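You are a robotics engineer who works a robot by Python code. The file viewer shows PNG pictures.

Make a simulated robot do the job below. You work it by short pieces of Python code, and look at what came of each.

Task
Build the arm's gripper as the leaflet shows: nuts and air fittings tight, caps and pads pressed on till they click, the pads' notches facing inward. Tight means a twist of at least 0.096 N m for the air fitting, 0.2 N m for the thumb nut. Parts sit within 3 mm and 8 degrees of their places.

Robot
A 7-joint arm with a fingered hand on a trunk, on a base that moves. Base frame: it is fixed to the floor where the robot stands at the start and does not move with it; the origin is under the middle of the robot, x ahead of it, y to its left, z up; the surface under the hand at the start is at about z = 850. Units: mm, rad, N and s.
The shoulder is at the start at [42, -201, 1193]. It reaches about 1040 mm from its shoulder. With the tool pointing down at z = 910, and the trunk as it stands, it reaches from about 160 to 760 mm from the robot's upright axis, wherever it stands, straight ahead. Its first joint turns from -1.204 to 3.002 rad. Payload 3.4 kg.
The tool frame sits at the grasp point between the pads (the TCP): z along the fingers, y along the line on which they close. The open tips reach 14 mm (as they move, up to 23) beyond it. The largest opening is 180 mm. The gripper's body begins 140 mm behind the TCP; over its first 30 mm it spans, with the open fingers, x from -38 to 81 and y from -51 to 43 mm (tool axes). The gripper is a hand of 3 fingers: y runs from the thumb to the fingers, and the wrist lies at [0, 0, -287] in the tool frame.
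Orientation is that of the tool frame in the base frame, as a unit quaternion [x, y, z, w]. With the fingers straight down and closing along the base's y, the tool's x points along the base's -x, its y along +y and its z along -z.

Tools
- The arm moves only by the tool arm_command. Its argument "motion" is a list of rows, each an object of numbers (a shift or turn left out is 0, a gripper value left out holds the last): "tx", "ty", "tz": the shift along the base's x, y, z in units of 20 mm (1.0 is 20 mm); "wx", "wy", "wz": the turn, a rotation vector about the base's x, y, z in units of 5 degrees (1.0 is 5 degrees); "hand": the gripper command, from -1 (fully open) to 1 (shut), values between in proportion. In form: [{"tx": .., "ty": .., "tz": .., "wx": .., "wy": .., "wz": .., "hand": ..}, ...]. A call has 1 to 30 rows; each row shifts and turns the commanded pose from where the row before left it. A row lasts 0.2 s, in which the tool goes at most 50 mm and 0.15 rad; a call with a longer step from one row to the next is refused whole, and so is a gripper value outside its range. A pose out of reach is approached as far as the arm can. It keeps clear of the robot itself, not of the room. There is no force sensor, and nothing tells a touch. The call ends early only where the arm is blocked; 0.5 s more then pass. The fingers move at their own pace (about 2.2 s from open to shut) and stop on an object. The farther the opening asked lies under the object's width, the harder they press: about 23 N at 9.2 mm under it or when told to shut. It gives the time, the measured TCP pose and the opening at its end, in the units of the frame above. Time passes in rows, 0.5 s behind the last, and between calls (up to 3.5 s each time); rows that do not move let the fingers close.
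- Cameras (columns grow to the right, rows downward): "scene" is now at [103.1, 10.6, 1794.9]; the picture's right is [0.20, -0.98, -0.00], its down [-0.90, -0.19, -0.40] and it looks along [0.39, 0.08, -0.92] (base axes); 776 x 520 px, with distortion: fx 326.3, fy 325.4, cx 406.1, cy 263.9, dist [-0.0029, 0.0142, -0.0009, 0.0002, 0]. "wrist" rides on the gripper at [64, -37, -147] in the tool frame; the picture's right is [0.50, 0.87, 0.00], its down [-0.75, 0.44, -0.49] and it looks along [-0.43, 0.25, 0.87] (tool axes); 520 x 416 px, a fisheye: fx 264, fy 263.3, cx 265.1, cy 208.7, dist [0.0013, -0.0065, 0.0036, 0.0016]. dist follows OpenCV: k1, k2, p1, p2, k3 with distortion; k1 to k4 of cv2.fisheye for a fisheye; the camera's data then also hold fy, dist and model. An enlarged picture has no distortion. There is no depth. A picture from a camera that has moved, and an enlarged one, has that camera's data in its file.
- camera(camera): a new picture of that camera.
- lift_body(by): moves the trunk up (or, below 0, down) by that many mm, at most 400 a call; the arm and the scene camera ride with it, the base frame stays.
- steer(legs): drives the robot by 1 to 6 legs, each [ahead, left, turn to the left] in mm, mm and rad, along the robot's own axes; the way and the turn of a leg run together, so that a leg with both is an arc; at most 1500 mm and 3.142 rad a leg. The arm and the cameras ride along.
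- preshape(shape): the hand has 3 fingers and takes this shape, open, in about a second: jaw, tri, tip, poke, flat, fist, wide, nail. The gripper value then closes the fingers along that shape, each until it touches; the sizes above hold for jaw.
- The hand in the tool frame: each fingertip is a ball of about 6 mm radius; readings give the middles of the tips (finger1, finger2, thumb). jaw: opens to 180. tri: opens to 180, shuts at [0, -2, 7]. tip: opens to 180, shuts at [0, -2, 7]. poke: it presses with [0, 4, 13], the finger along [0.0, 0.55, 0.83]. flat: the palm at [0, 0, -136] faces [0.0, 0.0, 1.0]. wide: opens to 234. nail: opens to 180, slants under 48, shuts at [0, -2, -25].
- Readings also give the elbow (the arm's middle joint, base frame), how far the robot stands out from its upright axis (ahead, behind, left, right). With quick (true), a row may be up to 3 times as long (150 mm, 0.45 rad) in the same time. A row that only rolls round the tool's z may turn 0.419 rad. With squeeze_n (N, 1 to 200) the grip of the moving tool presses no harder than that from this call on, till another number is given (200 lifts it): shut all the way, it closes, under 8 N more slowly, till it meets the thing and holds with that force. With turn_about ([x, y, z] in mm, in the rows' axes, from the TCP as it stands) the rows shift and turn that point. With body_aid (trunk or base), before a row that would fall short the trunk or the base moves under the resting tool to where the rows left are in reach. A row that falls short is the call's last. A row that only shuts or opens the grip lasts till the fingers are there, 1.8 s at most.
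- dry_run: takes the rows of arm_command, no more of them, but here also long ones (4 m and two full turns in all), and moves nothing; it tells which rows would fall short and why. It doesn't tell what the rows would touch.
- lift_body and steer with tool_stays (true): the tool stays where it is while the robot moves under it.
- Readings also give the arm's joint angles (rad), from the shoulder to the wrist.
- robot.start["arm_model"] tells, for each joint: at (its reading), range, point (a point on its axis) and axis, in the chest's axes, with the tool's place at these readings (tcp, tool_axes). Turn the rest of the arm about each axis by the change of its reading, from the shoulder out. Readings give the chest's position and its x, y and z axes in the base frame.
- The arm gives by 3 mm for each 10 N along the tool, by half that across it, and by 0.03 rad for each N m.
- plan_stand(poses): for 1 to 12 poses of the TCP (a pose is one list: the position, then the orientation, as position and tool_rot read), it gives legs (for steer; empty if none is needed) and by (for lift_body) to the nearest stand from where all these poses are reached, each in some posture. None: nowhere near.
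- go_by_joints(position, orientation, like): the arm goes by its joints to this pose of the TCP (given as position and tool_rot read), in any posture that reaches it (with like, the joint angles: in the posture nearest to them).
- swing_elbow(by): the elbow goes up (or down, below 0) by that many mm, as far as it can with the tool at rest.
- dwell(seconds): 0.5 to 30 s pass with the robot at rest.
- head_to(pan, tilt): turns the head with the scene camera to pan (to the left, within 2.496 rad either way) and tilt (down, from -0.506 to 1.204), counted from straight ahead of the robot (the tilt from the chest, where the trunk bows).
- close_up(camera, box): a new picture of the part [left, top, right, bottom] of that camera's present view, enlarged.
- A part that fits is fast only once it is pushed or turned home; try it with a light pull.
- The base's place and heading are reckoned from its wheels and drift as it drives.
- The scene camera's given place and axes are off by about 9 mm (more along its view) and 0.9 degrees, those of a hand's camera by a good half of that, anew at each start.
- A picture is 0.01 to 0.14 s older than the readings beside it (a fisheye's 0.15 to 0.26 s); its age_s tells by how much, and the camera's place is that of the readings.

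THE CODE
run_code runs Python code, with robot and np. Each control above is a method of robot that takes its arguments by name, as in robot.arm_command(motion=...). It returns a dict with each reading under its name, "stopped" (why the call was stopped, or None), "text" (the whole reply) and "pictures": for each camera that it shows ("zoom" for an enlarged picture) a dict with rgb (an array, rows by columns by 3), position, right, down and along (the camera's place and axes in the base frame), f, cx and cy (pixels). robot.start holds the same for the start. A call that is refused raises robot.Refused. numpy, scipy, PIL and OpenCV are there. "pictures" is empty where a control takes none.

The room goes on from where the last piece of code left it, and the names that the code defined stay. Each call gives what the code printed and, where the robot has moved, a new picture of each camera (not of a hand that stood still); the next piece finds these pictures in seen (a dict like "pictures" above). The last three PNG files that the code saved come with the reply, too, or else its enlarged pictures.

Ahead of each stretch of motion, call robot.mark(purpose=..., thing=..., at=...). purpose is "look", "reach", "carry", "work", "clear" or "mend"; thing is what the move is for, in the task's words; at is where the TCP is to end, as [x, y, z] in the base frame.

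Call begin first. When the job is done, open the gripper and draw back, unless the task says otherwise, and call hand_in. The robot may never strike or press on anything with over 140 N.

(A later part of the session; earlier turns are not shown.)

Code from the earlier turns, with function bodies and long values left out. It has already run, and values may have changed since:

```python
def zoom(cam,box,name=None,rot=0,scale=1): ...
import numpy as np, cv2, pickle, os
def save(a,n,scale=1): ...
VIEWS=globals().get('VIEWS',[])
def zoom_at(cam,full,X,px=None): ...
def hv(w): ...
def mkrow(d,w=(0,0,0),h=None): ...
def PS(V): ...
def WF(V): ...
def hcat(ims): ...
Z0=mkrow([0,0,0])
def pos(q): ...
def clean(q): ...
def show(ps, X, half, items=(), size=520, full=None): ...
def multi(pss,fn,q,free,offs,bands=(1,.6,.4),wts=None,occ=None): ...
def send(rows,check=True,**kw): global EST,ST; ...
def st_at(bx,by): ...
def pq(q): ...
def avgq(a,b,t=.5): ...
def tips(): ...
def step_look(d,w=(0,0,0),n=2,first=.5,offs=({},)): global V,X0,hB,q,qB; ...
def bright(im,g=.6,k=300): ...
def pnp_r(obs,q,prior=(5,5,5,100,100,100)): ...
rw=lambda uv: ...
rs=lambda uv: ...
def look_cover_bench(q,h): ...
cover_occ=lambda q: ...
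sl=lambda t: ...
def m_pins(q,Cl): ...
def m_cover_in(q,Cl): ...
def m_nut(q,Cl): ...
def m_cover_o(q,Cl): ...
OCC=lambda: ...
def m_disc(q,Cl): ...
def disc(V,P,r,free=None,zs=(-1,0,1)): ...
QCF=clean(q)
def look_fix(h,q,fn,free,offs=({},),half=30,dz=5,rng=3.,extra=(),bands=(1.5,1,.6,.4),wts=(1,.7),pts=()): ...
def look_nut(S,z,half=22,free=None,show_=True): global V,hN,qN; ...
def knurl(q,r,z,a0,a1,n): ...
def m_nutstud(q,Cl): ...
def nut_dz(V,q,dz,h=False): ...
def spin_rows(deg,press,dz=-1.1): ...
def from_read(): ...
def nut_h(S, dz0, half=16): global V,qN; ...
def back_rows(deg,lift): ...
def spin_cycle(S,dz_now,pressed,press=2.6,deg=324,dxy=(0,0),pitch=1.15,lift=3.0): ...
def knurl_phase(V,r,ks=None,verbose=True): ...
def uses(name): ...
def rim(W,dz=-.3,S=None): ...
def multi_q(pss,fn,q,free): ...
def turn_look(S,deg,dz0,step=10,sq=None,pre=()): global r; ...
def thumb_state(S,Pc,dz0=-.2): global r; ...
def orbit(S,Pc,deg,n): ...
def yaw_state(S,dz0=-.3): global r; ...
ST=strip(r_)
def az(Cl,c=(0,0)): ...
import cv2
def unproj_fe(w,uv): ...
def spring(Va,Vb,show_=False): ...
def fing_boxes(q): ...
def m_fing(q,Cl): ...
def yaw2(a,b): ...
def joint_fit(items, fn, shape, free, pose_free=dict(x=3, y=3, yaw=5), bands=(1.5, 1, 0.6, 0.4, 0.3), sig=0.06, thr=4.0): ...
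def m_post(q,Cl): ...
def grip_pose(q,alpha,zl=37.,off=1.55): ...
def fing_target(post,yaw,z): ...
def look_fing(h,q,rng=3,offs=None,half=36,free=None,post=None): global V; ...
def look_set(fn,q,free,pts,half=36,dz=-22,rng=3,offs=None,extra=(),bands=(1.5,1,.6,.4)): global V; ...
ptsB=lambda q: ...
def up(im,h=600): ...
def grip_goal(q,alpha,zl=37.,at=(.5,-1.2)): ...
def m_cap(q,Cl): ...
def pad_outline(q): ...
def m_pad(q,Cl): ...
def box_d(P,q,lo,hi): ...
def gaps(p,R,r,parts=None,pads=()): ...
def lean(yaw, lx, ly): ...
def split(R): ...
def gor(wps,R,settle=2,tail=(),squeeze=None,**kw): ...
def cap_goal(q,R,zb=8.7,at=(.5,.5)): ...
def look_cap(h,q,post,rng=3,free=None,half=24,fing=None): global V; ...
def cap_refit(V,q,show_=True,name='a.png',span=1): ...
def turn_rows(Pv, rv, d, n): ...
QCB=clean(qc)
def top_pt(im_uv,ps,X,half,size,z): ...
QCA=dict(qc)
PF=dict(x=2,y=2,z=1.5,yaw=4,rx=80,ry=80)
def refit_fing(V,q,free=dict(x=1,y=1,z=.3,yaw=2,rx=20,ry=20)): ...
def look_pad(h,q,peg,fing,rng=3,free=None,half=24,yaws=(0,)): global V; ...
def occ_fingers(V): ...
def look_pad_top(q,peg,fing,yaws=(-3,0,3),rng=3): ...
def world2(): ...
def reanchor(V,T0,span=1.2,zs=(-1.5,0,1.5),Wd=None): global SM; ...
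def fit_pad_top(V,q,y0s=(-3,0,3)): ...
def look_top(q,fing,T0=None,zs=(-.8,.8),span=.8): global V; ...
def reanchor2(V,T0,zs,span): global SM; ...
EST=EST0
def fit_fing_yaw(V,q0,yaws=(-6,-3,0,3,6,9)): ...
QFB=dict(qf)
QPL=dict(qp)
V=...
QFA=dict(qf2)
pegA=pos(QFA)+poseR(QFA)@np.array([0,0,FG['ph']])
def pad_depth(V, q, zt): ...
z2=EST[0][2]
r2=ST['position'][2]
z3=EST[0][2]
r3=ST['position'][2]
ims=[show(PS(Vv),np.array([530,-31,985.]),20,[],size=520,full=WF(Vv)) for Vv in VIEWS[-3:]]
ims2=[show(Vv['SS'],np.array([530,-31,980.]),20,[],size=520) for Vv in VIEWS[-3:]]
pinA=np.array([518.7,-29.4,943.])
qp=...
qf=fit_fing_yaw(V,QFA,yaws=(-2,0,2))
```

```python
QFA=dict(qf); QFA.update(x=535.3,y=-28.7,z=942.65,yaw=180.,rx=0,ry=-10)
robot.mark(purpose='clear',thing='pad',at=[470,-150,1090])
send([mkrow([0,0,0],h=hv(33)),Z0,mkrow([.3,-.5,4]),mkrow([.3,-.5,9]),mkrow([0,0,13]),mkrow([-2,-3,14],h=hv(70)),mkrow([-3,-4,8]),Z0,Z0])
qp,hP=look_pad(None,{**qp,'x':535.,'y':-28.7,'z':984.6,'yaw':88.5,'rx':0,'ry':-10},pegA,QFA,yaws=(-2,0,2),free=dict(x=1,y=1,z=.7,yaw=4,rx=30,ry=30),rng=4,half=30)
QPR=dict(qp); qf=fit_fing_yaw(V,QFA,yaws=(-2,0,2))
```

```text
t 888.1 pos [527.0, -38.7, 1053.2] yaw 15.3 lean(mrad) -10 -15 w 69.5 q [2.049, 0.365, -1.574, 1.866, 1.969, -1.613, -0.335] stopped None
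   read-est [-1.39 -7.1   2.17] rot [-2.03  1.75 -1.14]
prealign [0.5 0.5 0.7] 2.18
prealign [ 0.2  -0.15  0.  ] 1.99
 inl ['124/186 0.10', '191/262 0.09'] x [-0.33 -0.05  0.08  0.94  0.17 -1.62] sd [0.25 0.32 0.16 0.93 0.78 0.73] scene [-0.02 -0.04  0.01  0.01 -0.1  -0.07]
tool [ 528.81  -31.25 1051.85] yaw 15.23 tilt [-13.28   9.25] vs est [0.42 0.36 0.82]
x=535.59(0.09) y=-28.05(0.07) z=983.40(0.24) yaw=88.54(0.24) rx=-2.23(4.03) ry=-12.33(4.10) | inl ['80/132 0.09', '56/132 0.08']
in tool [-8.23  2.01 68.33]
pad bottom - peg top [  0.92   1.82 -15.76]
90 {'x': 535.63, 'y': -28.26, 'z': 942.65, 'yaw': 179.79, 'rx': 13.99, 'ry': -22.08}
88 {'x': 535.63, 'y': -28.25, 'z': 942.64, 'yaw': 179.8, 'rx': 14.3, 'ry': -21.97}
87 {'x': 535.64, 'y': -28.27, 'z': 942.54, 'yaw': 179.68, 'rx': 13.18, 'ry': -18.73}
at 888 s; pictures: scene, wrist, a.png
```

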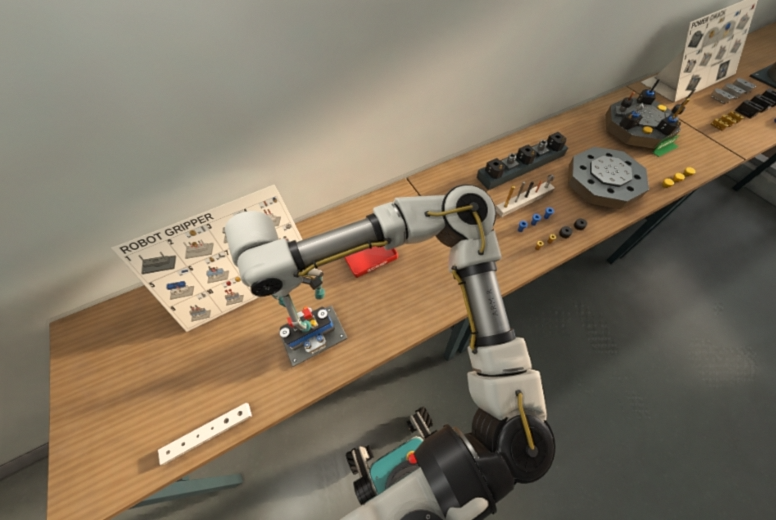

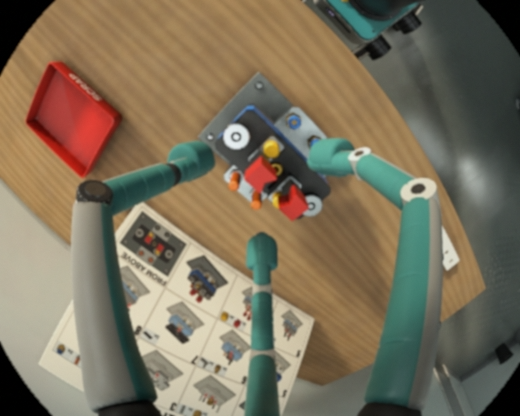

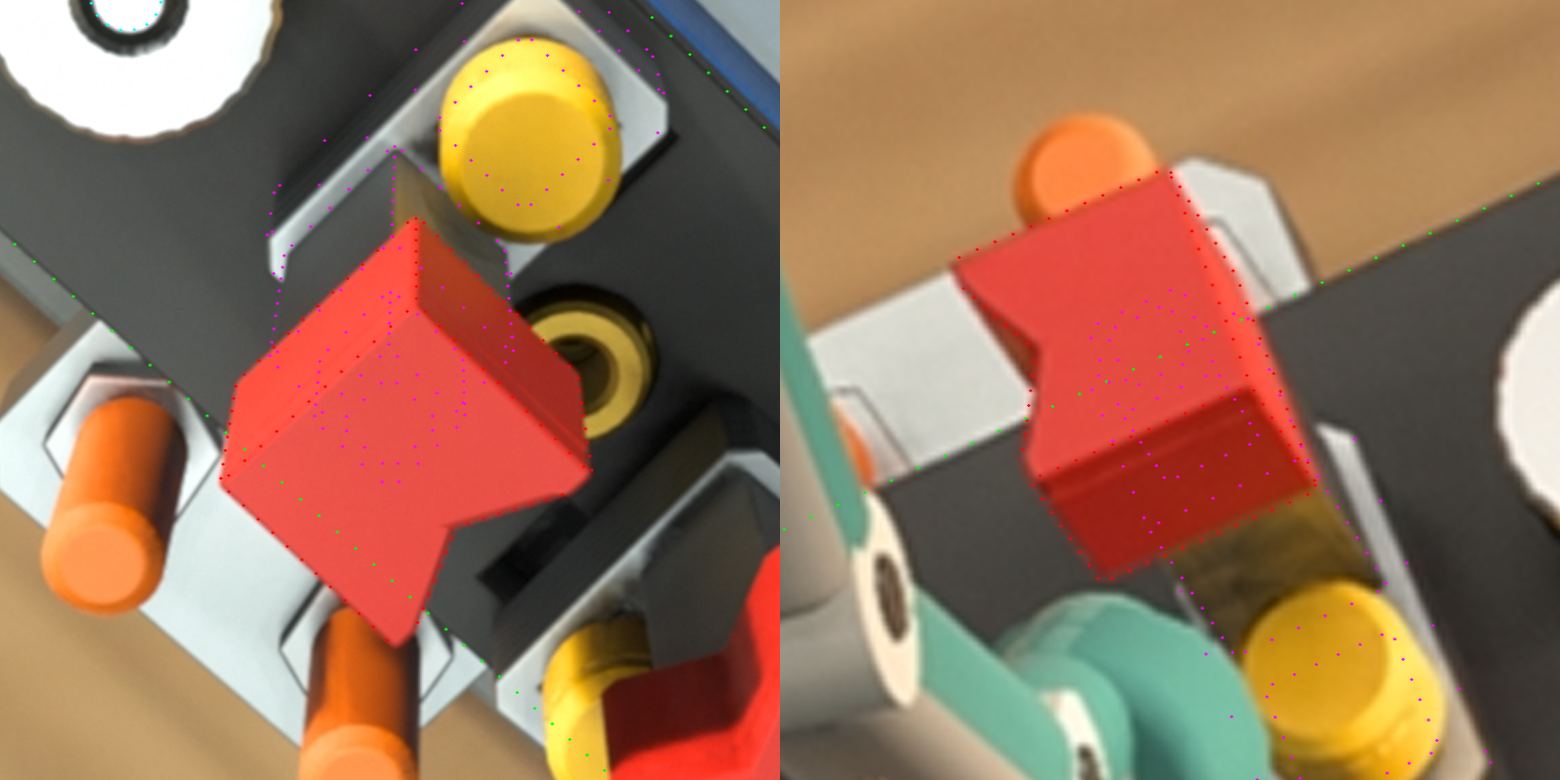

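```python
o=pos(QCF)
for X in [pos(QFB)+[0,0,50],pos(QCB)+[0,0,8],pos(QCA)+[0,0,8]]: V['wz'].append(zoom_at('wrist',V['w'],X))
print('left pad'); ql=clean(multi([PS(V),V['SS']],m_pad,QPL,dict(x=1,y=1,z=.7,yaw=3,rx=20,ry=20),[dict(x=a,y=b) for a in (-1,0,1) for b in (-1,0,1)],bands=(1,.6,.4),wts=[1,.5]))
print('front cap'); qa=clean(multi([PS(V),V['SS']],m_cap,QCA,dict(x=1,y=1,z=.7,rx=40,ry=40),[dict(x=a,y=b) for a in (-1,0,1) for b in (-1,0,1)],bands=(1,.6,.4),wts=[1,.5]))
print('back cap'); qb=clean(multi([PS(V)],m_cap,QCB,dict(x=1,y=1,z=.5,rx=20,ry=20),[dict(x=a,y=b) for a in (-1,0,1) for b in (-1,0,1)],bands=(1,.6,.4)))
print('cover',pq(QCF))
im=show(PS(V),o+[0,0,10],85,[],size=900,full=WF(V))
z1=robot.close_up(camera='wrist',box=[108,200,198,290])['pictures']['zoom']['rgb']
z1=cv2.resize(z1,(660,660)); z1=np.vstack([z1,np.zeros((240,660,3),np.uint8)])
save(hcat([im,z1]),'a.png')
```

```text
left pad
x=534.19(0.10) y=14.84(0.13) z=985.37(0.31) yaw=-92.59(0.28) rx=-1.72(4.68) ry=-1.94(3.39) | inl ['77/132 0.06', '25/132 0.10']
front cap
x=519.17(0.09) y=-28.42(0.09) z=956.81(0.34) rx=22.65(7.26) ry=-19.26(7.93) | inl ['68/72 0.07', '36/72 0.10']
back cap
x=550.64(0.24) y=16.32(0.22) z=956.59(0.48) rx=29.03(10.71) ry=7.36(16.28) | inl ['29/72 0.08']
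cover {'x': 534.74, 'y': -6.23, 'z': 942.66, 'yaw': 0.16, 'rx': 0.0, 'ry': 0.0}
at 888 s; pictures: a.png
```

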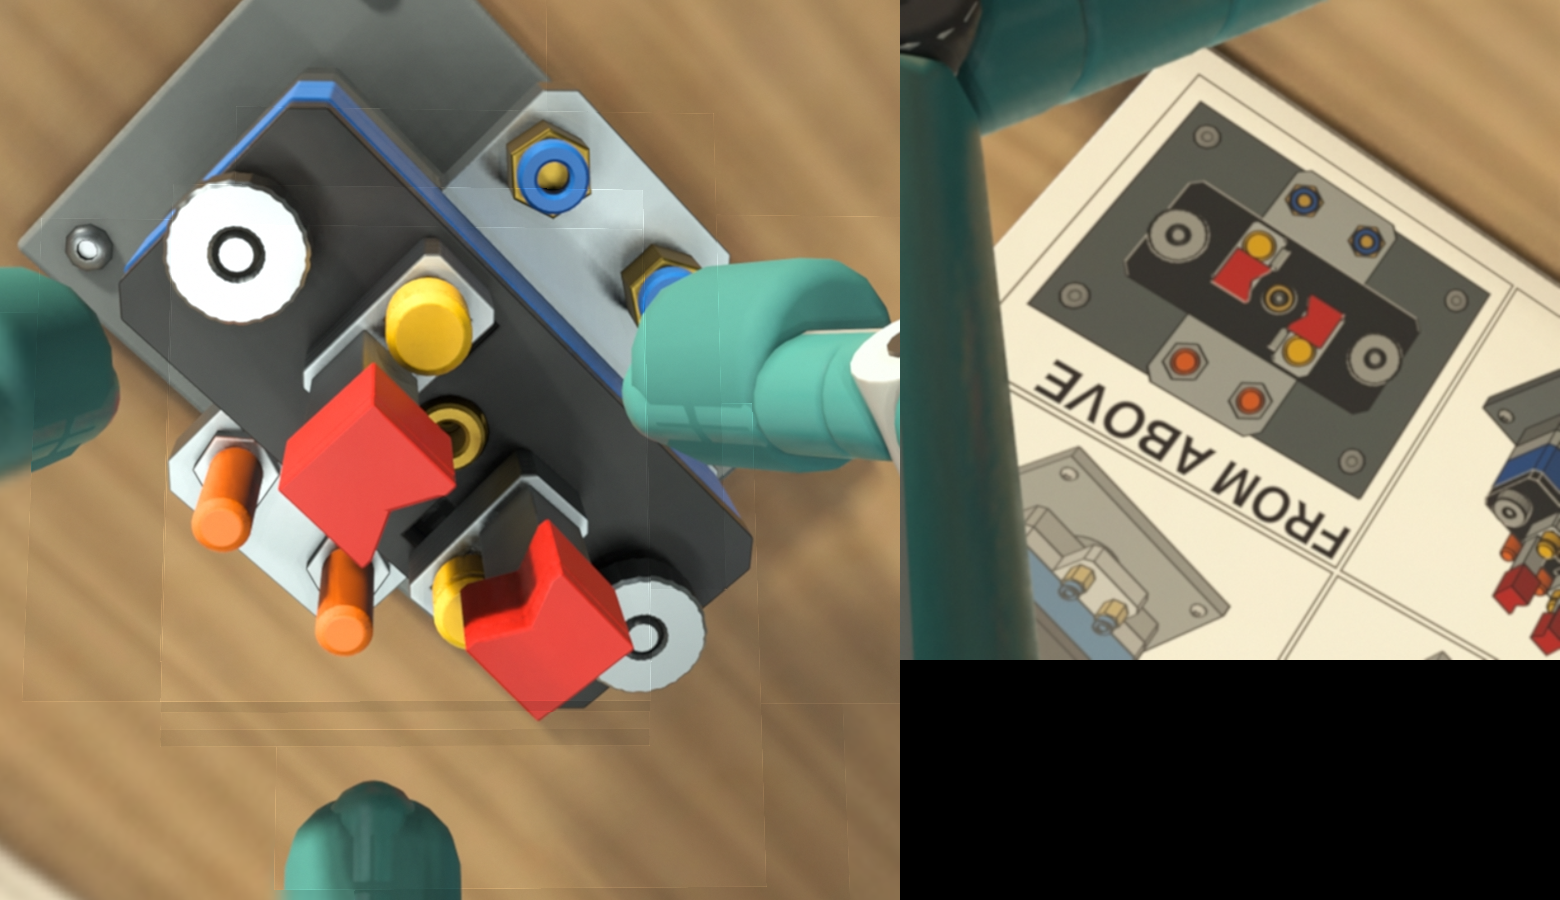

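```python
robot.mark(purpose='clear',thing='gripper',at=[440,-190,1100])
rows=gor([[505,-75,1085],[440,-190,1100]],EST[1],v=38,acc=11,vend=5,rnd=30,width=120)
print(len(rows),robot.dry_run(motion=rows)['text'][:80])
send(rows)
s=robot.camera(camera='scene')['pictures']['scene']
z=zoom('scene',[247,290,376,376]); z2=zoom('scene',[100,170,520,480])
save(z['rgb'],'a.png'); save(z2['rgb'],'b.png')
```

```text
11 every row is in reach
fingertips at the last pose, as now bent (base frame): [[3
t 890.4 pos [437.3, -197.8, 1099.8] yaw 15.3 lean(mrad) -8 -15 w 120.4 q [2.161, 0.81, -1.478, 2.239, 2.142, -1.721, -0.356] stopped None
   read-est [-2.7 -7.8 -0.2] rot [-1.92 -1.19  0.98]
at 890 s; pictures: scene, wrist, a.png, b.png
```

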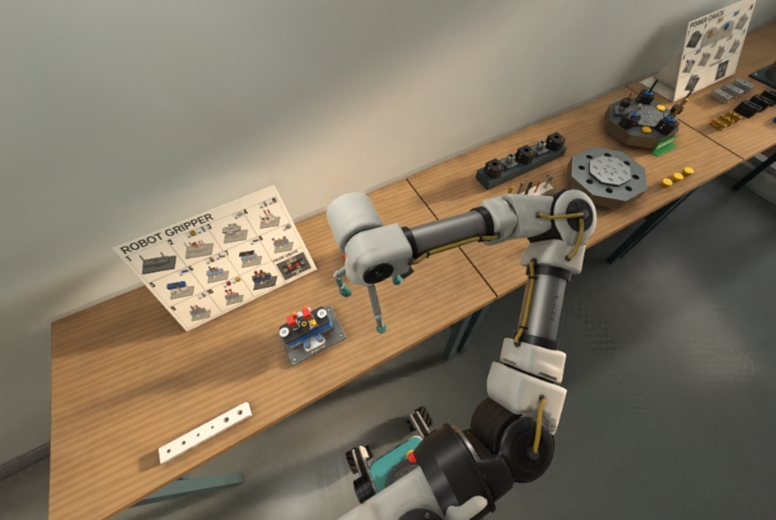

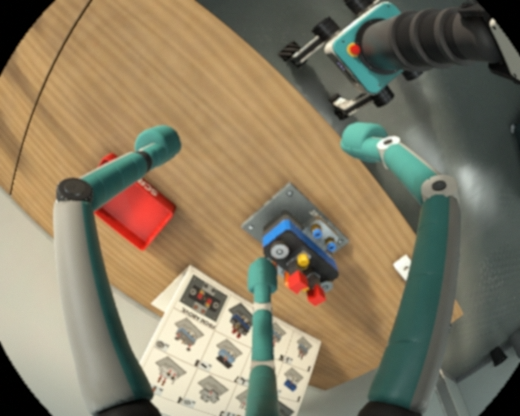

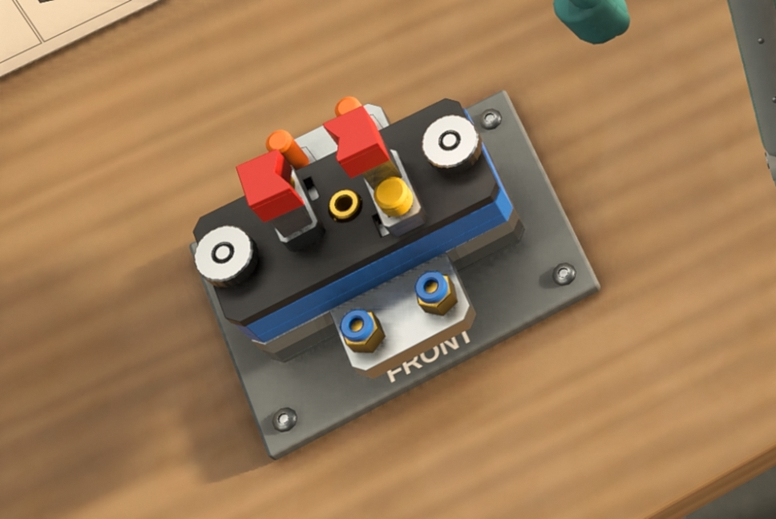

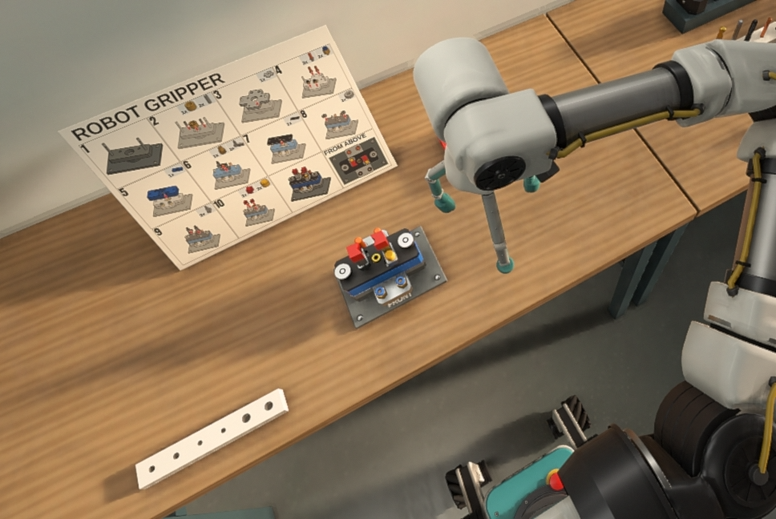

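Request:
hand_in()

```text
Handed in.
```

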